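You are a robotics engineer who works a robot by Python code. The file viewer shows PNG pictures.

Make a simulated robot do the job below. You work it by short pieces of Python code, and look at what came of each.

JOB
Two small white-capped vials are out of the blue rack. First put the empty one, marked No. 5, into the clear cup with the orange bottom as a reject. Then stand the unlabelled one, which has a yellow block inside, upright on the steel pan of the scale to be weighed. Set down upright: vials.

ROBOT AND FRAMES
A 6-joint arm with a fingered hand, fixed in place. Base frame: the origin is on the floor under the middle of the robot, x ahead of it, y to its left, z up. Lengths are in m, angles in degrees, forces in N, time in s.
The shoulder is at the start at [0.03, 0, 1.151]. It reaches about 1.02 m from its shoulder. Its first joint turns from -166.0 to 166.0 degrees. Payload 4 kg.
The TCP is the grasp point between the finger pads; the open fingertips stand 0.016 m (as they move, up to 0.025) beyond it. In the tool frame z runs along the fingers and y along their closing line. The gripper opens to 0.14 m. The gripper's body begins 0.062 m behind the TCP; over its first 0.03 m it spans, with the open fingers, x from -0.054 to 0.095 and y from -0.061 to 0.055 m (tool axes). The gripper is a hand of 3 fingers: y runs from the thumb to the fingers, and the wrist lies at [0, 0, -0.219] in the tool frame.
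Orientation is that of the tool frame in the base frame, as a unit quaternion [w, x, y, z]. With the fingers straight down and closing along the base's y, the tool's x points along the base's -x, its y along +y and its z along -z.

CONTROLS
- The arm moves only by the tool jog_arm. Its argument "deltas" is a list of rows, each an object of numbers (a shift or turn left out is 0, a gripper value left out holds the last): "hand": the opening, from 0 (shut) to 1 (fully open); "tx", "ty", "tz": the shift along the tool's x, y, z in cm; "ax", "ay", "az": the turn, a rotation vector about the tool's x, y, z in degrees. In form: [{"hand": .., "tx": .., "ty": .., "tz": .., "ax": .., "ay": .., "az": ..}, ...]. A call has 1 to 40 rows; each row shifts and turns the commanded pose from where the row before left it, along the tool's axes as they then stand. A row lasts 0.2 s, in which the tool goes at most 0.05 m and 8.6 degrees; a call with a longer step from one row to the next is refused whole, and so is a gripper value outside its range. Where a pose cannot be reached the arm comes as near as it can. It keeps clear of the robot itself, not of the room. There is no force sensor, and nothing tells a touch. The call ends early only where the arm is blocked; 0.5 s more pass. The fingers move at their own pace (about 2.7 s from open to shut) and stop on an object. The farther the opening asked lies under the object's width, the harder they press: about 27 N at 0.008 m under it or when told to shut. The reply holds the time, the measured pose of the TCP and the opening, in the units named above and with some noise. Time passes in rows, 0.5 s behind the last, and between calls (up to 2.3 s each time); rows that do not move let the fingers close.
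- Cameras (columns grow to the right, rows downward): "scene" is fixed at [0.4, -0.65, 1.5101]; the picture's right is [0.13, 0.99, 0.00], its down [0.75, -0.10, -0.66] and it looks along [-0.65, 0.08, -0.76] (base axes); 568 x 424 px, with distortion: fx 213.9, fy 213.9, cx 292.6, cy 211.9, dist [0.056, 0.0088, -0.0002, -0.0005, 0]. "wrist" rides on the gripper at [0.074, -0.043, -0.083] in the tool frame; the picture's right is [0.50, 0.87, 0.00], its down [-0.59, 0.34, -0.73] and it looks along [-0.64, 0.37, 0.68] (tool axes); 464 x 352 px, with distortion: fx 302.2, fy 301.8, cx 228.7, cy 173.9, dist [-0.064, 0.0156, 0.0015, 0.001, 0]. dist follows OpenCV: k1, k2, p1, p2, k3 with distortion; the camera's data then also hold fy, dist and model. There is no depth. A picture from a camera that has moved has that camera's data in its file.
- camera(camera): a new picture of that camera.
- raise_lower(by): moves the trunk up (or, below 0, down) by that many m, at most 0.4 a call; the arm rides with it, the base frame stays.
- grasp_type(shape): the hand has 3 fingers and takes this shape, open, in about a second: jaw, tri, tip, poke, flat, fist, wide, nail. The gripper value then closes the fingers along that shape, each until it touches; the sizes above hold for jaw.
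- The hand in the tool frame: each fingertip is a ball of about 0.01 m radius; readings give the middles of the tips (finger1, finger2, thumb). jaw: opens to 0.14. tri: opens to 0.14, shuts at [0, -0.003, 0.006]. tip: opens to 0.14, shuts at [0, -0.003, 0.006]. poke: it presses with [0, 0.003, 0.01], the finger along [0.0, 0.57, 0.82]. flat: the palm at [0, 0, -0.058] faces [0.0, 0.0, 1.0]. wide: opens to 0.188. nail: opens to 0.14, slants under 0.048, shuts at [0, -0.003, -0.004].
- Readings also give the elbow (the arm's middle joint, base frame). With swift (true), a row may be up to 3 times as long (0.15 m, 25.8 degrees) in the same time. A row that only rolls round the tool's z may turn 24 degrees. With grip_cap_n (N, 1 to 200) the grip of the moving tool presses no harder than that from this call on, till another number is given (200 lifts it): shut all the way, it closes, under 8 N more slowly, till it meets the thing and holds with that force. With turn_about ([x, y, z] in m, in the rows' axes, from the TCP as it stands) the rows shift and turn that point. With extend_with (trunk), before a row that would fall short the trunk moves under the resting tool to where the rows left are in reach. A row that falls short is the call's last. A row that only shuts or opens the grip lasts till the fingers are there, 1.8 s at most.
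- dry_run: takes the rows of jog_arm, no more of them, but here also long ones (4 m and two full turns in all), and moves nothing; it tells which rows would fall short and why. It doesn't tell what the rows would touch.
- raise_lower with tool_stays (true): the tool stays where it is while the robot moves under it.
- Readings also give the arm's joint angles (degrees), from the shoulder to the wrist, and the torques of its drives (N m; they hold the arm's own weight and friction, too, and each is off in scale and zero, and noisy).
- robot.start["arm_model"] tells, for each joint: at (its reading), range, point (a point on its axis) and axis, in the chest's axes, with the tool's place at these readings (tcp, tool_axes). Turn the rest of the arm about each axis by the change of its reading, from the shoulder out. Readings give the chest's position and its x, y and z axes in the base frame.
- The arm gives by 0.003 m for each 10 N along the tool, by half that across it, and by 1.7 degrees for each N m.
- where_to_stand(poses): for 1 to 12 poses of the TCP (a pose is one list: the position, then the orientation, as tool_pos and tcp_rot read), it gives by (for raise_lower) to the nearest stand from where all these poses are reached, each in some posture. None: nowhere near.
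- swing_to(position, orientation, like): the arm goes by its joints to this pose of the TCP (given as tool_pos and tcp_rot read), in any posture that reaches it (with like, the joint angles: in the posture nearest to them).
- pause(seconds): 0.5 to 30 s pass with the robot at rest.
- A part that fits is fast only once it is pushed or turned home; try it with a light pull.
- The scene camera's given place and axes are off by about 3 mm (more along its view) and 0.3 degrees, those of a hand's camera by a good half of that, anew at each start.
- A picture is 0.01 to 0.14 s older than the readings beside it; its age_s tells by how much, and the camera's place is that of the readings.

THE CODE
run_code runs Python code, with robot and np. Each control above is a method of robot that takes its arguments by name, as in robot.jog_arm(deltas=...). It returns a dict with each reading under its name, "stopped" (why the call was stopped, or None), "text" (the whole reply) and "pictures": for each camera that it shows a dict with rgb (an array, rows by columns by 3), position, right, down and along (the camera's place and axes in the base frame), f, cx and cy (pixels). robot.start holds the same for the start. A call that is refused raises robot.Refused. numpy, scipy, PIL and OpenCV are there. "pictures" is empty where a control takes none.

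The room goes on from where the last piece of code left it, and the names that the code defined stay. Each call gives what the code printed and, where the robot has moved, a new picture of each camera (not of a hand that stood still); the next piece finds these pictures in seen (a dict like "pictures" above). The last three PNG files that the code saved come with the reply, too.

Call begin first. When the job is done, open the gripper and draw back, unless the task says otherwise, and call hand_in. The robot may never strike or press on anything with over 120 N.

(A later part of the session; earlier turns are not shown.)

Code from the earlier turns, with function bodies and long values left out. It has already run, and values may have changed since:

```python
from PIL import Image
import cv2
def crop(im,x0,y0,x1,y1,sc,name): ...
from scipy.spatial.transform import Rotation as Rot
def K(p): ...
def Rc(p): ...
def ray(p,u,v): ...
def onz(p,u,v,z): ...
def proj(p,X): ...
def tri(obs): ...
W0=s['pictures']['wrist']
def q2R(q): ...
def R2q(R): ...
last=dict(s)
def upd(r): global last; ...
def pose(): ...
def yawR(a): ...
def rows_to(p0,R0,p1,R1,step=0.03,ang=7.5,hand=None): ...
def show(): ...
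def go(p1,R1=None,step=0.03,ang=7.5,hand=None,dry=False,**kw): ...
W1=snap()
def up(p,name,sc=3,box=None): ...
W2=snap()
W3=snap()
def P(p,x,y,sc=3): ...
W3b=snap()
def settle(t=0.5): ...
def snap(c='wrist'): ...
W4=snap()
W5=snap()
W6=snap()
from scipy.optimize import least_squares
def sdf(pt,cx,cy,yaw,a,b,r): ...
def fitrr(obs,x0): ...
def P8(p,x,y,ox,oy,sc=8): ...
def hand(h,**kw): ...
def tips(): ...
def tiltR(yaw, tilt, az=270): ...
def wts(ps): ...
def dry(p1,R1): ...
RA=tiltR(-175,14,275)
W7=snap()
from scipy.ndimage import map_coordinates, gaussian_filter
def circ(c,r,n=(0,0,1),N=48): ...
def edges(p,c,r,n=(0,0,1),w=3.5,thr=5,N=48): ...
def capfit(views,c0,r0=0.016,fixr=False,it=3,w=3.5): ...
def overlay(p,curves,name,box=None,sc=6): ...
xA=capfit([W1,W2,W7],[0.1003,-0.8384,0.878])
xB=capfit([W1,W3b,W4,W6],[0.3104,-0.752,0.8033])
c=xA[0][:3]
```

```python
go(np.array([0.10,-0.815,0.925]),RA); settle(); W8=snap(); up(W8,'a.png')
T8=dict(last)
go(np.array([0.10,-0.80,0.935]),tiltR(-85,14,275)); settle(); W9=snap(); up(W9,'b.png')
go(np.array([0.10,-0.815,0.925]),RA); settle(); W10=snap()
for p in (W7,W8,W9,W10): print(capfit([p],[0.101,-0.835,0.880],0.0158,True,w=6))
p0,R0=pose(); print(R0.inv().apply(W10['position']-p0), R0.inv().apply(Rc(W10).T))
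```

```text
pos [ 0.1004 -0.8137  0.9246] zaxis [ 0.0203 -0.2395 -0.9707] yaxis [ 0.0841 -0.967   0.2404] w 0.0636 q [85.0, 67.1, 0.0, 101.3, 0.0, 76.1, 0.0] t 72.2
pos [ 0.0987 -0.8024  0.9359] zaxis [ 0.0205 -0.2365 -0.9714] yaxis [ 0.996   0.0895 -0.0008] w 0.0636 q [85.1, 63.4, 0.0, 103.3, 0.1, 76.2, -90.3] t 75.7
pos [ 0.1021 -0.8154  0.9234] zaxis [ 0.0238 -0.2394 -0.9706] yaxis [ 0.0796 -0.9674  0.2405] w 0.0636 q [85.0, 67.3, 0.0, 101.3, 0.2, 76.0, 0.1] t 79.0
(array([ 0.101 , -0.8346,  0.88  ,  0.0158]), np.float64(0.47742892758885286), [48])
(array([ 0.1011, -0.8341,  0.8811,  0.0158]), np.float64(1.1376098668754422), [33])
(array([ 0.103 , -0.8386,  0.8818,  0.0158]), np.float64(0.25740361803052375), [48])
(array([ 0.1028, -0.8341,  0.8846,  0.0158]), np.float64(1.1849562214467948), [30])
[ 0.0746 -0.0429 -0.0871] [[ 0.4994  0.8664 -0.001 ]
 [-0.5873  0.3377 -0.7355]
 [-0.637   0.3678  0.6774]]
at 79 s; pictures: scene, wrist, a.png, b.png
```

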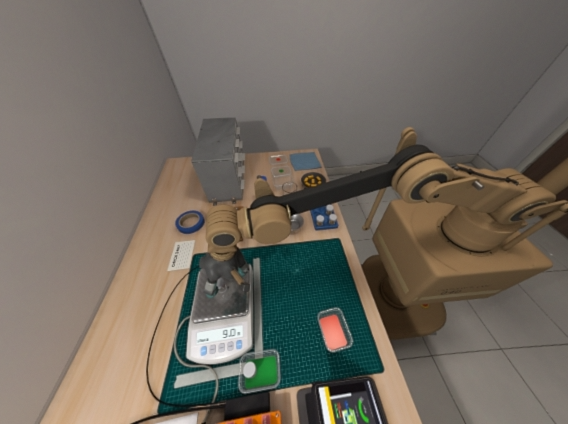

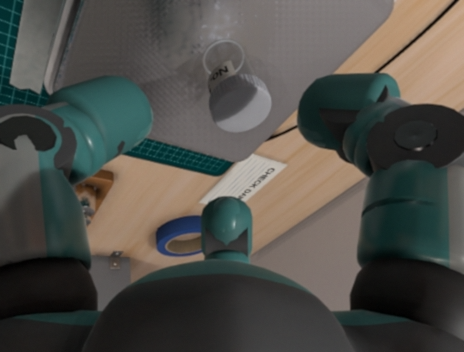

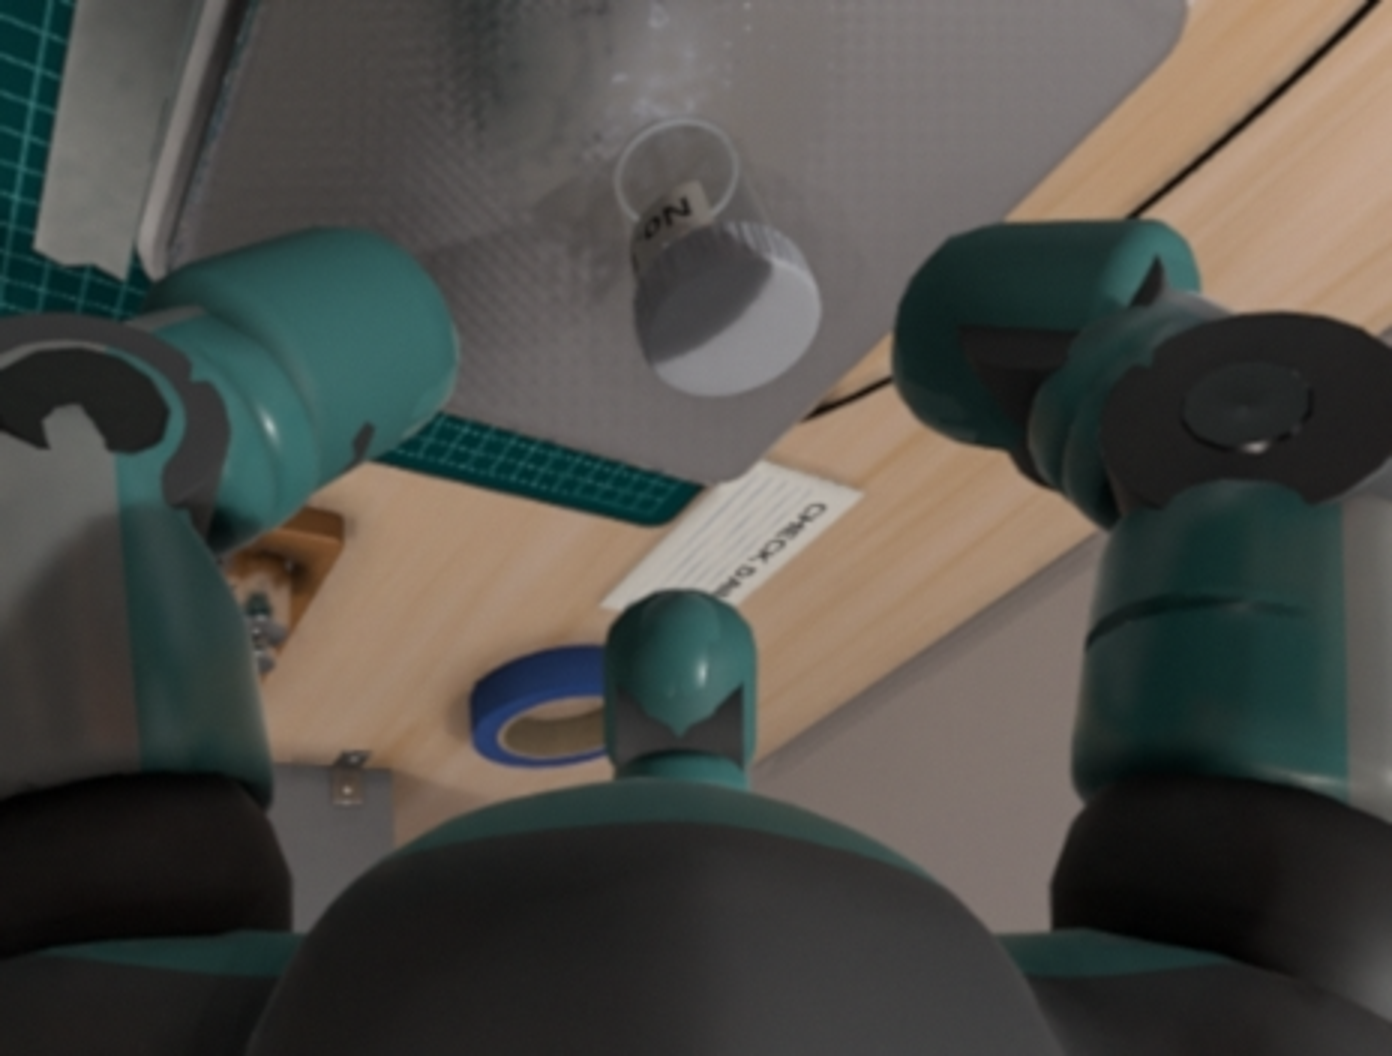

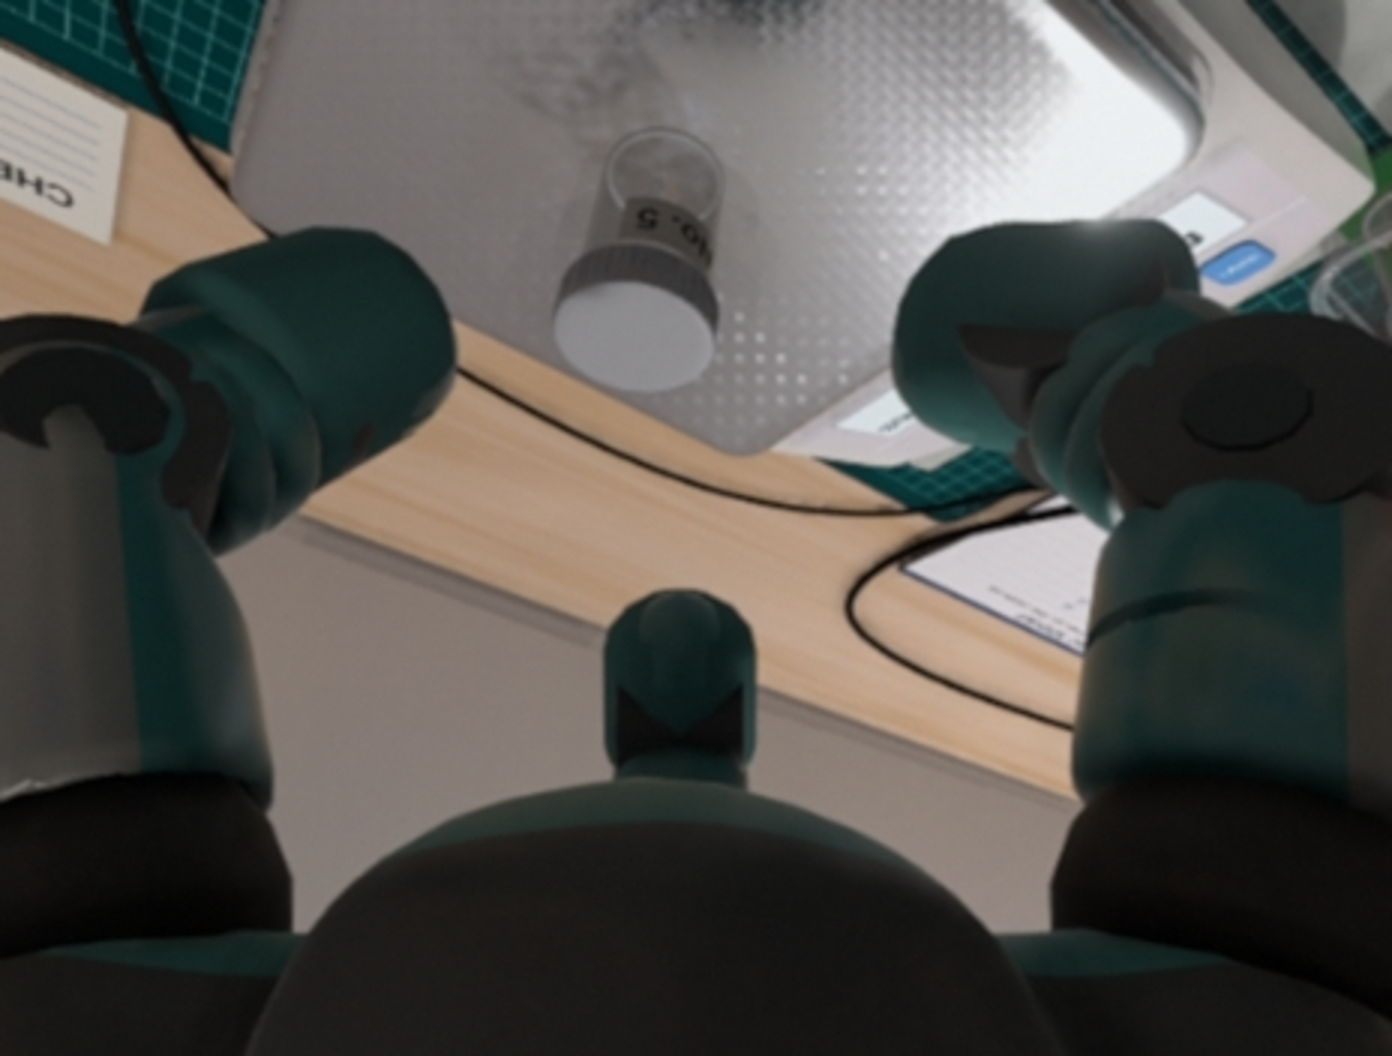

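```python
for i in range(6):
    r=robot.camera(camera='wrist'); p=r['pictures']['wrist']
    if i==0: print(list(r.keys()))
    if 'tool_pos' not in r: r=upd(robot.pause(seconds=0.5))
    R_=q2R(r['tcp_rot']); print(r['tool_pos'],r['tcp_rot'],p['position'],R_.inv().apply(p['position']-r['tool_pos']),r['chest position'])
def toolcam(p,pos=(0.074,-0.043,-0.083)):
    q=dict(p); q['position']=np.array(pos); q['right']=np.array([0.4994,0.8664,-0.001]);q['down']=np.array([-0.5873,0.3377,-0.7355]);q['along']=np.array([-0.637,0.3678,0.6774]); return q
def ballsil(q,c,r=0.01):
    c=np.array(c);n=c-q['position'];d=np.linalg.norm(n);n/=d
    return circ(c-n*r*r/d,r*np.sqrt(1-r*r/d/d),n)
print(last['fingertips'])
q=toolcam(W10); overlay(q,[ballsil(q,t) for t in last['fingertips']],'a.png',(60,40,400,280),4)
```

```text
['stopped', 'text', 'taken', 'pictures']
[0.1023, -0.8154, 0.9234] [0.121, 0.992, 0.043, 0.007] [ 0.1709 -0.7466  0.9979] [ 0.0746 -0.0429 -0.0871] [0.0001, -0.0003, 1.0627]
[0.1023, -0.8154, 0.9234] [0.121, 0.992, 0.043, 0.007] [ 0.1709 -0.7466  0.9979] [ 0.0746 -0.0429 -0.0871] [0.0001, -0.0003, 1.0627]
[0.1023, -0.8154, 0.9234] [0.121, 0.992, 0.043, 0.007] [ 0.1709 -0.7466  0.9979] [ 0.0746 -0.0429 -0.0871] [0.0001, -0.0003, 1.0627]
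[0.1023, -0.8154, 0.9234] [0.121, 0.992, 0.043, 0.007] [ 0.1709 -0.7466  0.9979] [ 0.0746 -0.0429 -0.0871] [0.0001, -0.0003, 1.0627]
[0.1023, -0.8154, 0.9234] [0.121, 0.992, 0.043, 0.007] [ 0.1709 -0.7466  0.9979] [ 0.0746 -0.0429 -0.0871] [0.0001, -0.0003, 1.0627]
[0.1023, -0.8154, 0.9234] [0.121, 0.992, 0.043, 0.007] [ 0.1709 -0.7466  0.9979] [ 0.0746 -0.0429 -0.0871] [0.0001, -0.0003, 1.0627]
[[0.0349, 0.0219, 0.0053], [-0.036, 0.021, 0.007], [0.0006, -0.0423, 0.005]]
at 83 s; pictures: scene, wrist, a.png
```

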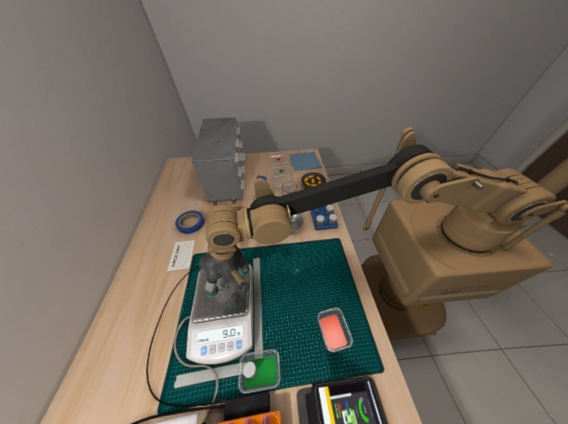

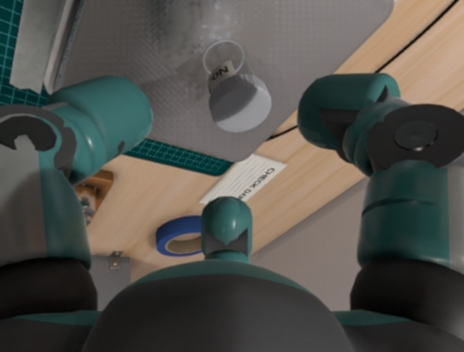

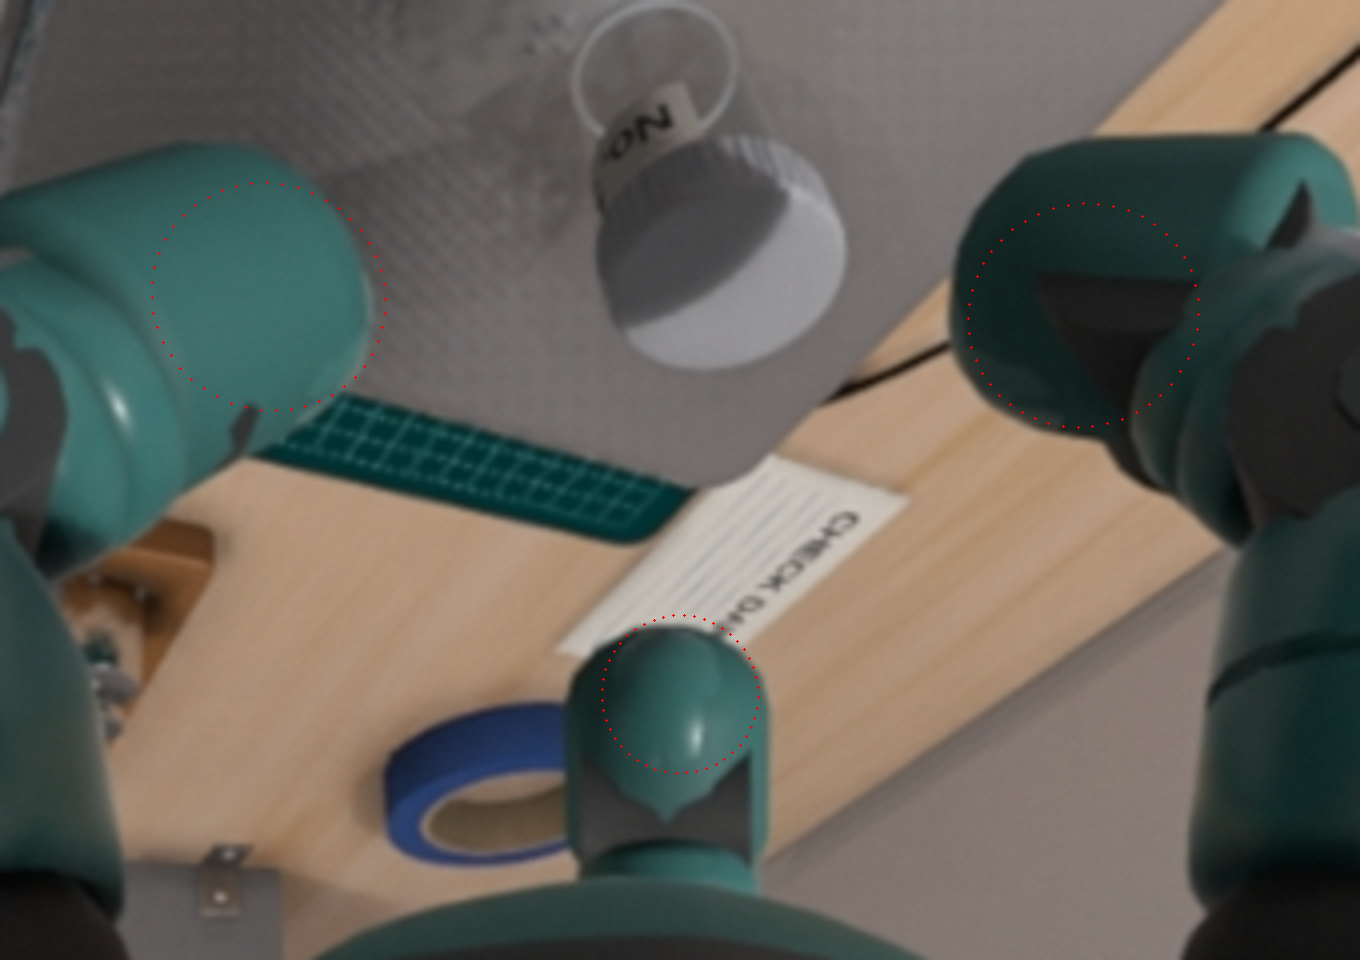

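```python
Rtc=np.array([[0.4994,0.8664,-0.001],[-0.5873,0.3377,-0.7355],[-0.637,0.3678,0.6774]]).T
def Rtool(p): return Rot.from_matrix(Rc(p)@np.linalg.inv(Rtc))
rec={'W0':(W0,[0.2329,-0.3364,1.0121]),'W1':(W1,[0.22,-0.579,1.0295]),'W2':(W2,[0.1212,-0.7394,0.9778]),'W3':(W3,[0.2811,-0.679,0.9548]),'W3b':(W3b,[0.2809,-0.6792,0.9549]),'W4':(W4,[0.2343,-0.7418,0.9485]),'W5':(W5,[0.1895,-0.5032,0.9492]),'W6':(W6,[0.2453,-0.4382,0.9495]),'W7':(W7,[0.0983,-0.789,0.9492]),'W8':(W8,T8['tool_pos']),'W9':(W9,[0.0987,-0.8024,0.9359]),'W10':(W10,[0.1023,-0.8154,0.9234])}
for k,(p,t) in rec.items(): print(k,Rtool(p).inv().apply(p['position']-t))
V=dict(W1=W1,W2=W2,W3=W3,W4=W4,W5=W5,W6=W6,W7=W7,W8=W8,W9=W9)
tracks={
'capA':dict(W1=(431,656),W2=(617,493),W7=(805,278),W8=(731,324),W9=(635,335)),
'baseA':dict(W1=(448,577),W2=(623,385),W7=(748,154),W8=(677,175),W9=(665,178)),
'capB':dict(W1=(895,403),W3=(783,317),W4=(647,336),W6=(821,723)),
'baseB':dict(W1=(880,343),W3=(772,240),W4=(652,255),W6=(813,648)),
'screw':dict(W1=(1156,287),W3=(1159,114),W4=(834,549),W5=(240,620)),
'screw2':dict(W1=(1029,583),W3=(989,577),W4=(342,548)),
'btn':dict(W1=(756,445),W2=(1107,183),W3=(597,384),W4=(526,138),W9=(1237,263)),
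'btn2':dict(W1=(747,573),W2=(1025,415),W3=(614,565),W4=(177,145)),
'card':dict(W1=(354,686),W2=(417,615),W7=(886,465),W8=(864,495),W9=(110,243)),
'dot':dict(W1=(697,203),W3=(485,23),W5=(112,135),W6=(643,556)),
'paper':dict(W1=(906,661),W3=(846,679),W9=(899,570)),
}
names=list(tracks); vn=list(V)
X0=np.array([tri([P(V[v],*uv) for v,uv in tracks[n].items()])[0] for n in names])
def corr(p,m,d=np.zeros(6)):
    q=dict(p);Rt=Rtool(p); q['position']=p['position']+Rt.apply(m[:3])+d[:3]
    Rn=(Rot.from_rotvec(d[3:])*Rot.from_rotvec(Rt.apply(m[3:6]))).as_matrix()@Rc(p); q['right'],q['down'],q['along']=Rn.T; return q
def f(x):
    m=x[:6];D=x[6:6+6*len(vn)].reshape(-1,6);X=x[6+6*len(vn):].reshape(-1,3)
    C={v:corr(V[v],m,D[i]) for i,v in enumerate(vn)};res=[]
    for n,Xi in zip(names,X):
        for v,uv in tracks[n].items(): res+=list((proj(C[v],Xi)[0]-P(None,*uv)[1:])/0.4)
    res+=list(m[:3]/0.002)+list(m[3:]/0.004)+list((D[:,:3]/0.0007).ravel())+list((D[:,3:]/0.0015).ravel())
    return np.array(res)
o=least_squares(f,np.r_[np.zeros(6+6*len(vn)),X0.ravel()],x_scale=0.001,loss='soft_l1')
m=o.x[:6];print('mount',m[:3],np.degrees(m[3:]),'rms',np.sqrt(np.mean(o.fun**2)))
sd=np.sqrt(np.diag(np.linalg.inv(o.jac.T@o.jac)));print(sd[:6])
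for n,Xi,si in zip(names,o.x[6+6*len(vn):].reshape(-1,3),sd[6+6*len(vn):].reshape(-1,3)): print(n,Xi,si)
print(o.x[6:6+6*len(vn)].reshape(-1,6))
```

```text
W0 [ 0.0737 -0.0416 -0.085 ]
W1 [ 0.0758 -0.0445 -0.0841]
W2 [ 0.0747 -0.0434 -0.0833]
W3 [ 0.0754 -0.0448 -0.0841]
W3b [ 0.0754 -0.0448 -0.084 ]
W4 [ 0.0757 -0.0415 -0.0837]
W5 [ 0.0734 -0.0413 -0.083 ]
W6 [ 0.0734 -0.0438 -0.0859]
W7 [ 0.0751 -0.0448 -0.0835]
W8 [ 0.0753 -0.0435 -0.0846]
W9 [ 0.0749 -0.0429 -0.0855]
W10 [ 0.0746 -0.0429 -0.0871]
mount [ 0.0012  0.0014 -0.0004] [-0.057  -0.0371 -0.0412] rms 0.45034772232560316
[0.0006 0.0006 0.0018 0.0017 0.0021 0.0022]
capA [ 0.1034 -0.8339  0.8826] [0.0006 0.0009 0.0022]
baseA [ 0.1029 -0.8342  0.8361] [0.0006 0.001  0.0024]
capB [ 0.312  -0.7514  0.8042] [0.0007 0.0007 0.0022]
baseB [ 0.3117 -0.7514  0.7585] [0.0007 0.0008 0.0024]
screw [ 0.4022 -0.6845  0.8118] [0.001  0.0009 0.0023]
screw2 [ 0.4025 -0.8688  0.8118] [0.0012 0.0013 0.0024]
btn [ 0.2522 -0.7818  0.7986] [0.0006 0.0007 0.0023]
btn2 [ 0.2524 -0.8766  0.7984] [0.0008 0.0011 0.0024]
card [-0.0282 -1.0595  0.7565] [0.0018 0.0039 0.0037]
dot [ 0.2237 -0.6811  0.7554] [0.0006 0.0008 0.0023]
paper [ 0.3727 -1.0272  0.756 ] [0.0016 0.0022 0.0029]
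[[-0.0002 -0.0005  0.0002 -0.001   0.0009 -0.0007]
 [ 0.0003  0.0002 -0.      0.0004 -0.0008  0.0005]
 [ 0.0001  0.     -0.     -0.0005 -0.0004 -0.0001]
 [ 0.0002 -0.0001  0.0003  0.0004 -0.0011 -0.0012]
 [-0.0002 -0.     -0.     -0.0001  0.0004  0.0002]
 [ 0.      0.0002 -0.0003  0.001   0.0002  0.0002]
 [-0.0001 -0.0001  0.0002 -0.0003  0.0003 -0.0001]
 [-0.0001  0.      0.0002  0.0002 -0.0002  0.0003]
 [ 0.      0.0002 -0.0006  0.0001  0.0007  0.0005]]
at 83 s; pictures: none, as the robot has not moved
```

```python
CAMOFF=np.array([0.0748,-0.0433,-0.0844])
def look():
    global cur
    p=snap(); Rt=Rtool(p); cur=(p['position']-Rt.apply(CAMOFF),Rt); return corr(p,m)
def go2(p1,R1=None,step=0.02,ang=6,hand=None,**kw):
    look(); p0,R0=cur
    if R1 is None: R1=R0
    rows=rows_to(p0,R0,p1,R1,step,ang,hand)
    for i in range(0,len(rows),39):
        r=upd(robot.jog_arm(deltas=rows[i:i+39]+[{'tx':0.0}],**kw))
        if r.get('stopped'): break
    W=look(); print('at',cur[0],'err mm',((cur[0]-p1)*1000).round(1),'rot err',np.degrees((cur[1]*R1.inv()).as_rotvec()).round(2),'q',last['joint angles'],tips())
    return W
capA=np.array([0.1034,-0.8339,0.882])
RA=tiltR(-175,12,275); zA=RA.apply([0,0,1])
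gA=capA-[0,0,0.0048]-zA*0.0055
print(gA,dry(gA,RA)); print(dry(gA+[0,0,0.015],RA))
W11=go2(gA-zA*0.02,RA,step=0.01)
overlay(W11,[circ(capA,0.0158),circ(capA-[0,0,0.0095],0.0158),circ(capA-[0,0,0.046],0.013)],'a.png')
```

```text
[ 0.1033 -0.8328  0.8826] every row is in reach
every row is in reach
at [ 0.1007 -0.8282  0.9001] err mm [-2.2  0.4 -2.1] rot err [ 0.08 -0.13  0.01] q [85.1, 75.4, 0.0, 96.7, 0.1, 78.1, -0.1] w 0.0636 r [0.0412 0.0417 0.0423] z [0.0053 0.007  0.005 ] t 83.7
at 84 s; pictures: scene, wrist, a.png
```

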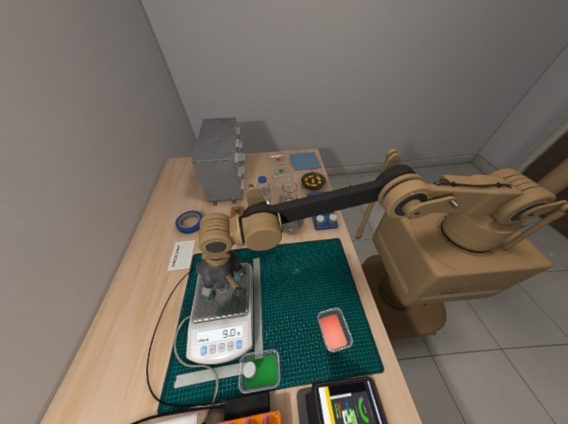

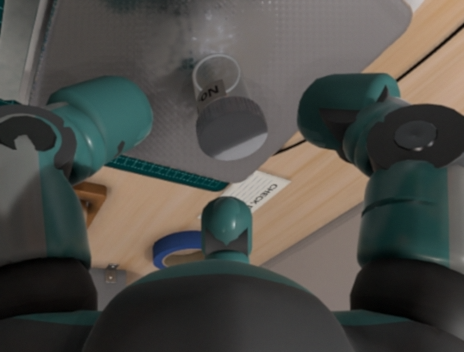

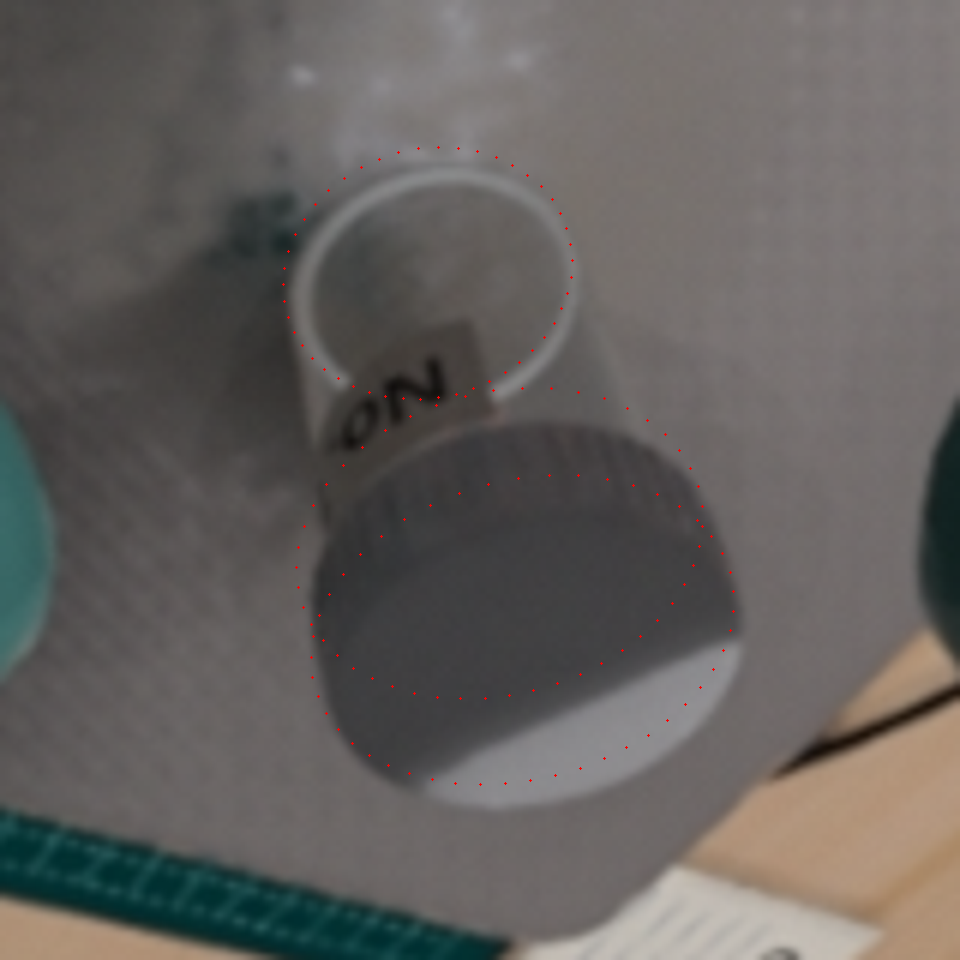

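```python
print(W11['position'],W11['age_s'],last['tool_pos'])
settle(); W12=look(); print(W12['position'],cur[0],last['tool_pos'])
def vial(c,n=np.array([0,0,1.])):
    c=np.array(c);n=np.array(n);return [circ(c,0.0158,n),circ(c-n*0.0095,0.0158,n),circ(c-n*0.046,0.013,n)]
overlay(W12,vial(capA),'a.png')
overlay(corr(W10,m),vial(capA),'b.png')
```

```text
[ 0.1711 -0.7632  0.9745] 0.034 [0.1011, -0.828, 0.8992]
[ 0.1711 -0.7631  0.9748] [ 0.1007 -0.8281  0.9004] [0.1012, -0.828, 0.8995]
at 84 s; pictures: scene, wrist, a.png, b.png
```

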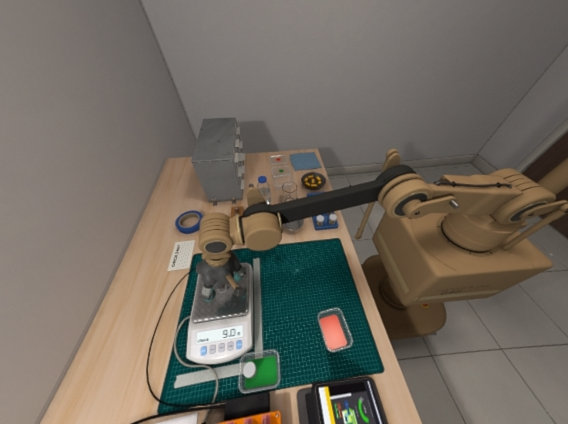

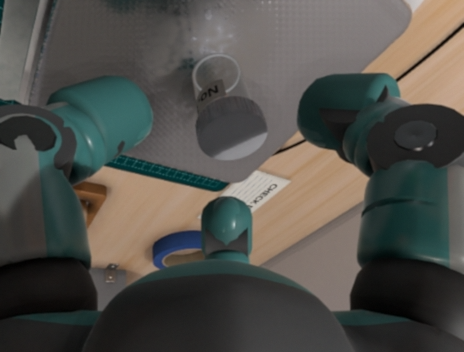

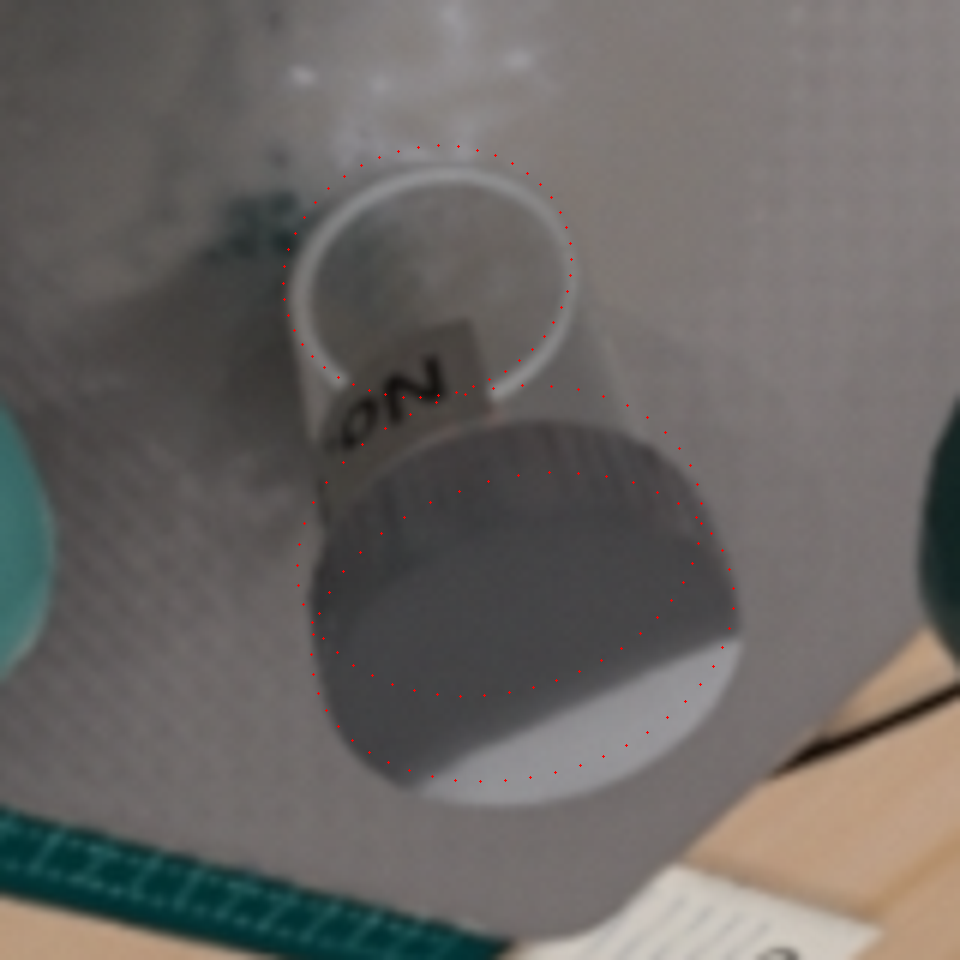

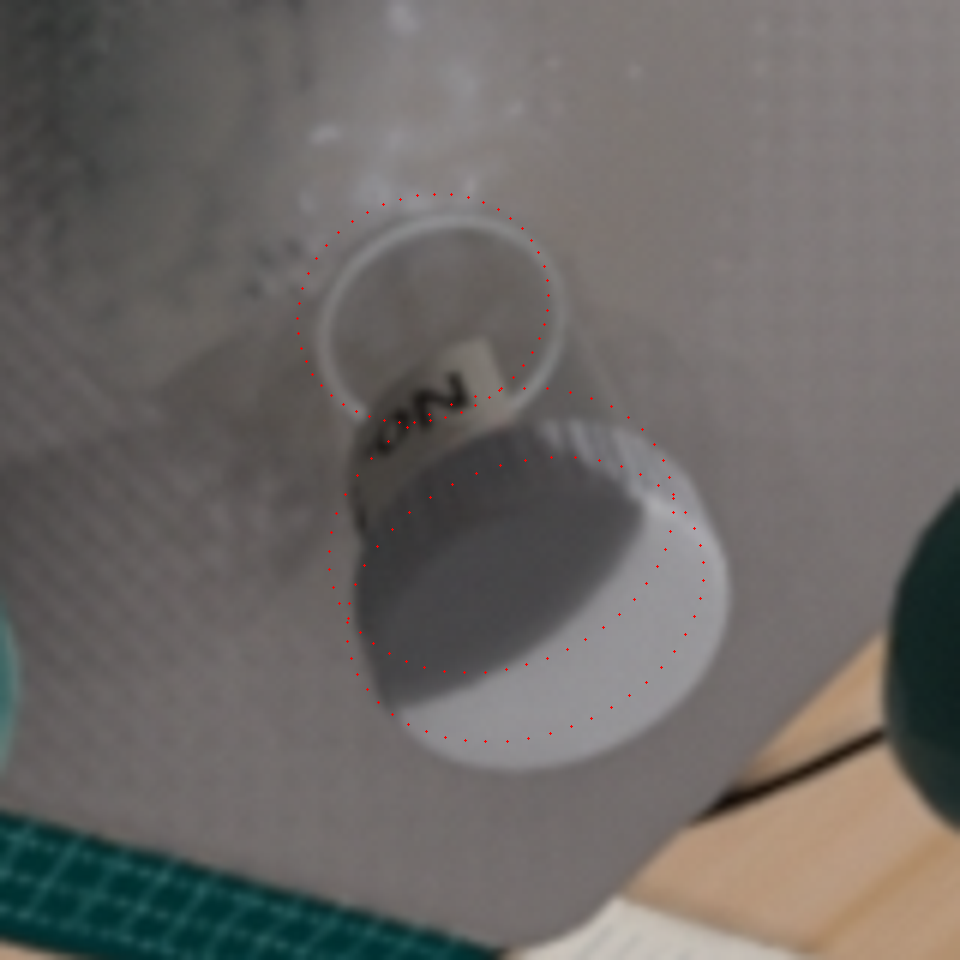

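```python
from scipy.spatial import ConvexHull
TC=np.array([0.0755,-0.042,-0.0838])
def tcam(p): return toolcam(p,TC)
DIM=[0.0158,0.0095,0.0121,0.046]
def hull(q,c,n,dim):
    uv=np.vstack([proj(q,circ(c,dim[0],n,72)),proj(q,circ(c-n*dim[1],dim[0],n,72))]); return uv[ConvexHull(uv).vertices]
def polyd(poly,pts):
    a=poly;b=np.roll(poly,-1,0);t=b-a;t/=np.linalg.norm(t,axis=1)[:,None]+1e-12;nn=np.c_[t[:,1],-t[:,0]]
    nn*=np.sign(np.sum(nn*(a-poly.mean(0)),1))[:,None]
    return np.max(pts@nn.T-np.sum(nn*a,1),axis=1)
def vedges(q,c,n,dim,w,mask=None):
    g=q['rgb'].astype(float).mean(2); H=hull(q,c,n,dim); R=proj(q,circ(c-n*dim[3],dim[2],n,48)); out=[[],[]]
    for j,uv in enumerate((H,R)):
        cen=uv.mean(0)
        for i in range(len(uv)):
            if j==1 and polyd(H,uv[i:i+1])[0]<14: continue
            if mask is not None and not mask(uv[i]): continue
            t=uv[(i+1)%len(uv)]-uv[i-1]; nn=np.array([t[1],-t[0]]);nn/=np.linalg.norm(nn)
            if nn@(uv[i]-cen)<0: nn=-nn
            ss=np.arange(-w-2,w+2.01,0.1); pts=uv[i]+np.outer(ss,nn)
            val=gaussian_filter(map_coordinates(g,[pts[:,1],pts[:,0]],order=3,mode='nearest'),5)
            d=np.abs(np.gradient(val,0.1)) if j==0 else -np.gradient(np.gradient(gaussian_filter(val,5),0.1),0.1)
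            k=np.argmax(d[20:-20])+20
            if d[k]>(3 if j==0 else 1.5) and 21<k<len(ss)-22: out[j].append(pts[k])
    return [np.array(x).reshape(-1,2) for x in out]
def vres(q,E,c,n,dim):
    R=proj(q,circ(c-n*dim[3],dim[2],n,72))
    return np.r_[polyd(hull(q,c,n,dim),E[0]),polyd(R,E[1])]
def vfit(q,c,n,dim=None,ws=(6,3,2),freeaxis=False,mask=None):
    dim=dim or DIM; c=np.array(c,float);n=np.array(n,float)
    for w in ws:
        E=vedges(q,c,n,dim,w,mask)
        def un(x): return c+x[:3],(Rot.from_rotvec(x[3:6]*20).apply(n) if freeaxis else n)
        o=least_squares(lambda x:np.r_[vres(q,E,*un(x),dim),x*10],np.zeros(6),loss='cauchy',f_scale=0.5,x_scale=0.001,diff_step=None)
        c,n=un(o.x)
    return c,n,np.median(np.abs(o.fun)),E
# joint fit of the vial's sizes over the close views
views=[W7,W8,W9,W10,W12]; Es=[];cs=[];ns=[]
for p in views:
    Rt=Rtool(p); tp=p['position']-Rt.apply(TC if p is W12 else CAMOFF); n=Rt.inv().apply([0,0,1]); c,_,e,E=vfit(tcam(p),Rt.inv().apply(capA-tp),n)
    print(c,tp+Rt.apply(c),e,len(E[0]),len(E[1])); Es.append(E);cs.append(c);ns.append(n)
def fj(x):
    dim=[0.0158]+list(x[:3]); return np.concatenate([vres(tcam(p),E,x[3+3*i:6+3*i],n,dim) for i,(p,E,n) in enumerate(zip(views,Es,ns))])
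o=least_squares(fj,np.r_[DIM[1:],np.ravel(cs)],loss='cauchy',f_scale=0.5,x_scale=0.001);print(o.x[:3],np.median(np.abs(o.fun)))
for p,c in zip(views,o.x[3:].reshape(-1,3)):
    Rt=Rtool(p); tp=p['position']-Rt.apply(TC if p is W12 else CAMOFF); print(c,tp+Rt.apply(c))
DIM=[0.0158]+list(o.x[:3])
def vial(c,n=np.array([0,0,1.])):
    c=np.array(c);n=np.array(n);return [circ(c,DIM[0],n),circ(c-n*DIM[1],DIM[0],n),circ(c-n*DIM[3],DIM[2],n)]
overlay(tcam(W12),vial(o.x[-3:],ns[-1]),'a.png'); cA12=o.x[-3:]
```

```text
[0.     0.0292 0.0755] [ 0.1026 -0.834   0.8817] 0.2429723708532947 70 28
[0.0002 0.0104 0.0454] [ 0.1027 -0.8341  0.8822] 0.29149284722947755 71 30
[-0.0204  0.0011  0.061 ] [ 0.1033 -0.8361  0.8826] 0.27814709746991184 74 33
[-0.0003  0.0094  0.0451] [ 0.1037 -0.8351  0.8846] 0.24475024401807843 72 30
[0.0012 0.0031 0.0188] [ 0.1029 -0.8349  0.8838] 0.26497777057004024 68 32
[0.009  0.0123 0.0469] 0.13036532098509213
[-0.0007  0.0299  0.077 ] [ 0.102  -0.8352  0.8805]
[-0.0005  0.0109  0.0464] [ 0.1021 -0.8349  0.8813]
[-0.0205  0.0012  0.0612] [ 0.1033 -0.8363  0.8824]
[-0.0009  0.01    0.0462] [ 0.1031 -0.8359  0.8837]
[0.0003 0.0037 0.0198] [ 0.1021 -0.8357  0.8829]
at 84 s; pictures: a.png
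```

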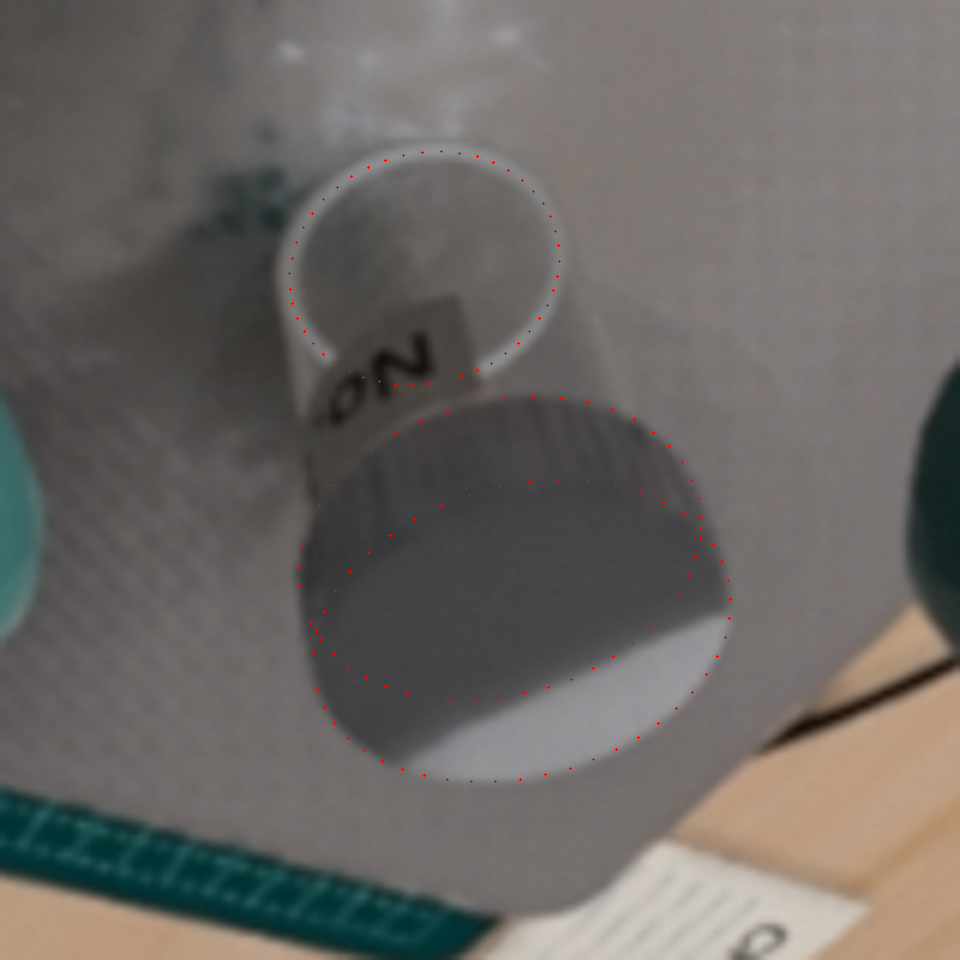

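```python
def jt(d,n=1,**kw):
    d=np.array(d,float)*100/n
    return upd(robot.jog_arm(deltas=[dict(tx=float(d[0]),ty=float(d[1]),tz=float(d[2]))]*n+[{'tx':0.0}],**kw))
def meas(c,n=None,freeaxis=False,name='a.png',mask=None,ws=(6,3,2)):
    W=look(); q=tcam(W)
    if n is None: n=cur[1].inv().apply([0,0,1])
    c,n,e,E=vfit(q,c,n,freeaxis=freeaxis,mask=mask,ws=ws)
    print('cap(tool)',c,'axis(base)',cur[1].apply(n),'cap(base)',cur[0]+cur[1].apply(c),'e %.2f'%e,len(E[0]),len(E[1]),tips())
    overlay(q,vial(c,n),name,(110,40,350,260),5); return c,n
jt([0.0003,0.0029,0.0182],4); hand(0.34); settle()
c,n=meas(cA12-[0.0003,0.0029,0.0182]); print(c-0.004*n-[0,0,0.0055]); show()
```

```text
cap(tool) [-0.0007  0.0009  0.0015] axis(base) [-0. -0.  1.] cap(base) [ 0.1015 -0.836   0.8814] e 0.11 73 40 w 0.0461 r [0.0345 0.0327 0.0346] z [0.0065 0.006  0.0063] t 87.2
[-0.0007  0.0001 -0.0001]
pos [ 0.1037 -0.835   0.8832] zaxis [ 0.021  -0.2041 -0.9787] yaxis [ 0.0862 -0.9749  0.2052] w 0.0461 q [85.0, 79.4, 0.0, 95.4, 0.1, 78.0, 0.0] t 87.2
at 87 s; pictures: scene, wrist, a.png
```

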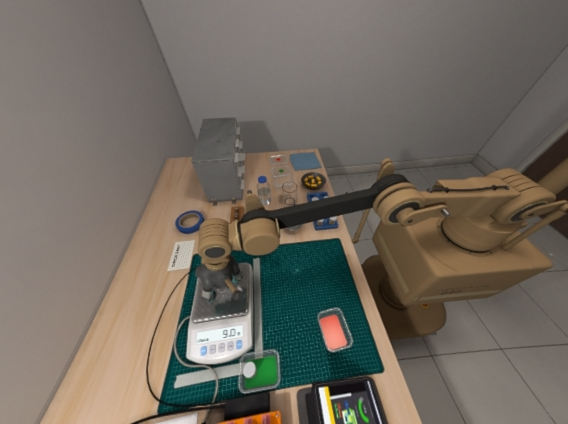

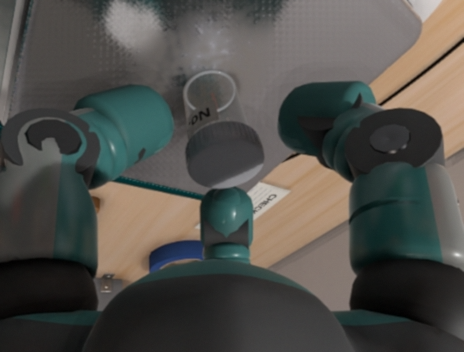

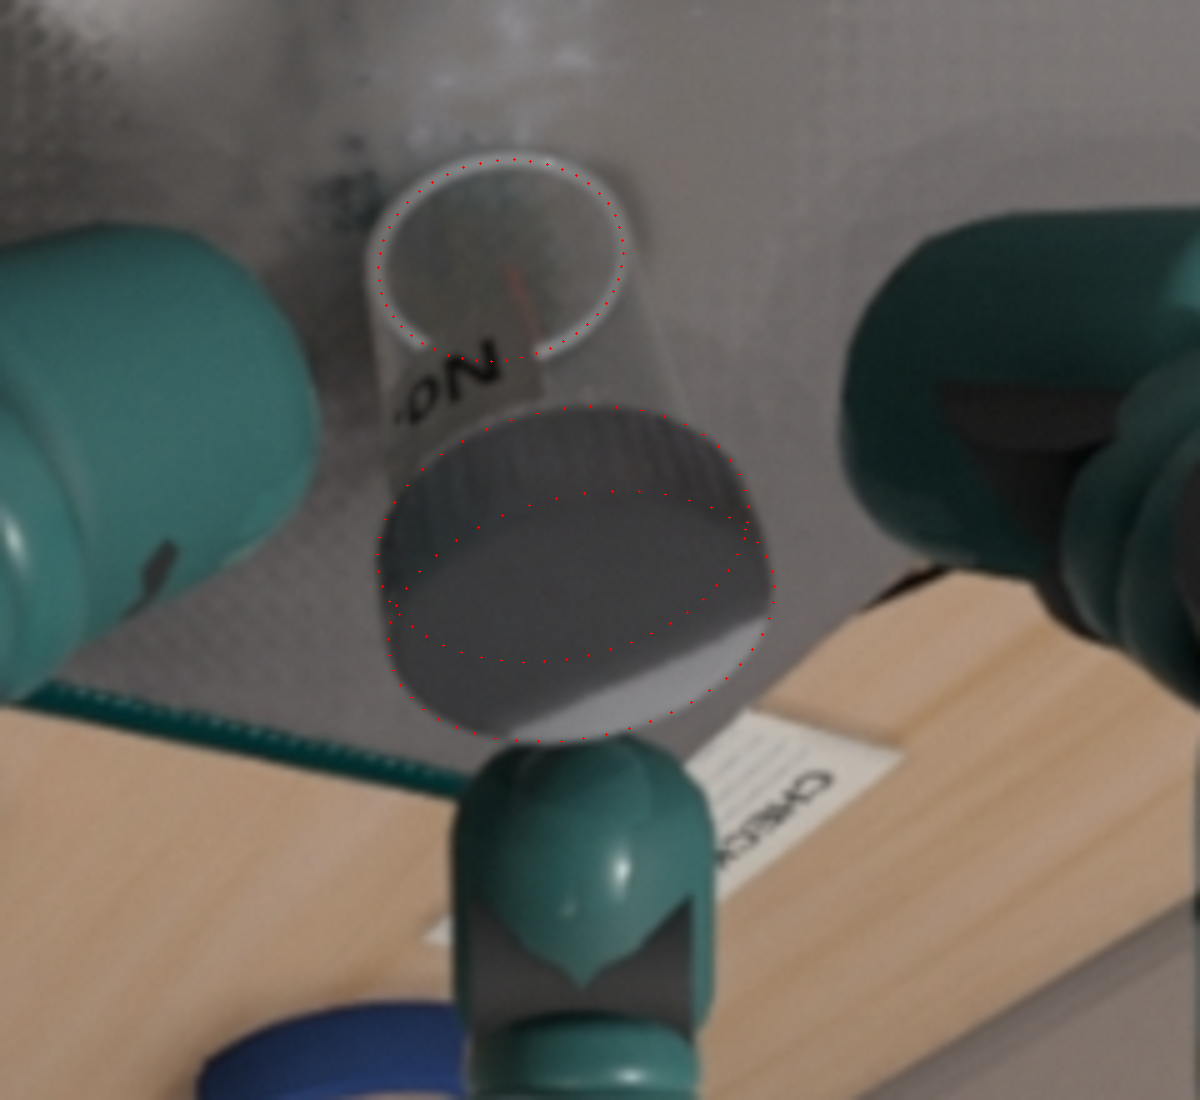

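```python
hand(0.0,grip_cap_n=5); print(tips())
for i in range(3):
    settle(); print(tips())
c,n=meas(c,n,freeaxis=True); show()
S=snap('scene'); up(S,'b.png',8,(180,240,290,370))
```

```text
w 0.0242 r [0.0244 0.0243 0.0227] z [0.0061 0.0062 0.0059] t 88.5
w 0.0276 r [0.0232 0.0247 0.0232] z [0.0054 0.0053 0.0045] t 89.1
w 0.0277 r [0.0232 0.0247 0.0232] z [0.0054 0.0053 0.0045] t 89.6
w 0.0277 r [0.0232 0.0247 0.0232] z [0.0054 0.0053 0.0045] t 90.1
cap(tool) [0.     0.0015 0.0001] axis(base) [0.0299 0.0549 0.998 ] cap(base) [ 0.1021 -0.8361  0.8827] e 0.17 56 34 w 0.0277 r [0.0232 0.0247 0.0232] z [0.0054 0.0053 0.0045] t 90.1
pos [ 0.1035 -0.8349  0.883 ] zaxis [ 0.021  -0.2041 -0.9787] yaxis [ 0.0862 -0.9749  0.2052] w 0.0277 q [85.0, 79.3, 0.0, 95.5, 0.1, 78.0, 0.0] t 90.1
at 90 s; pictures: scene, wrist, a.png, b.png
```

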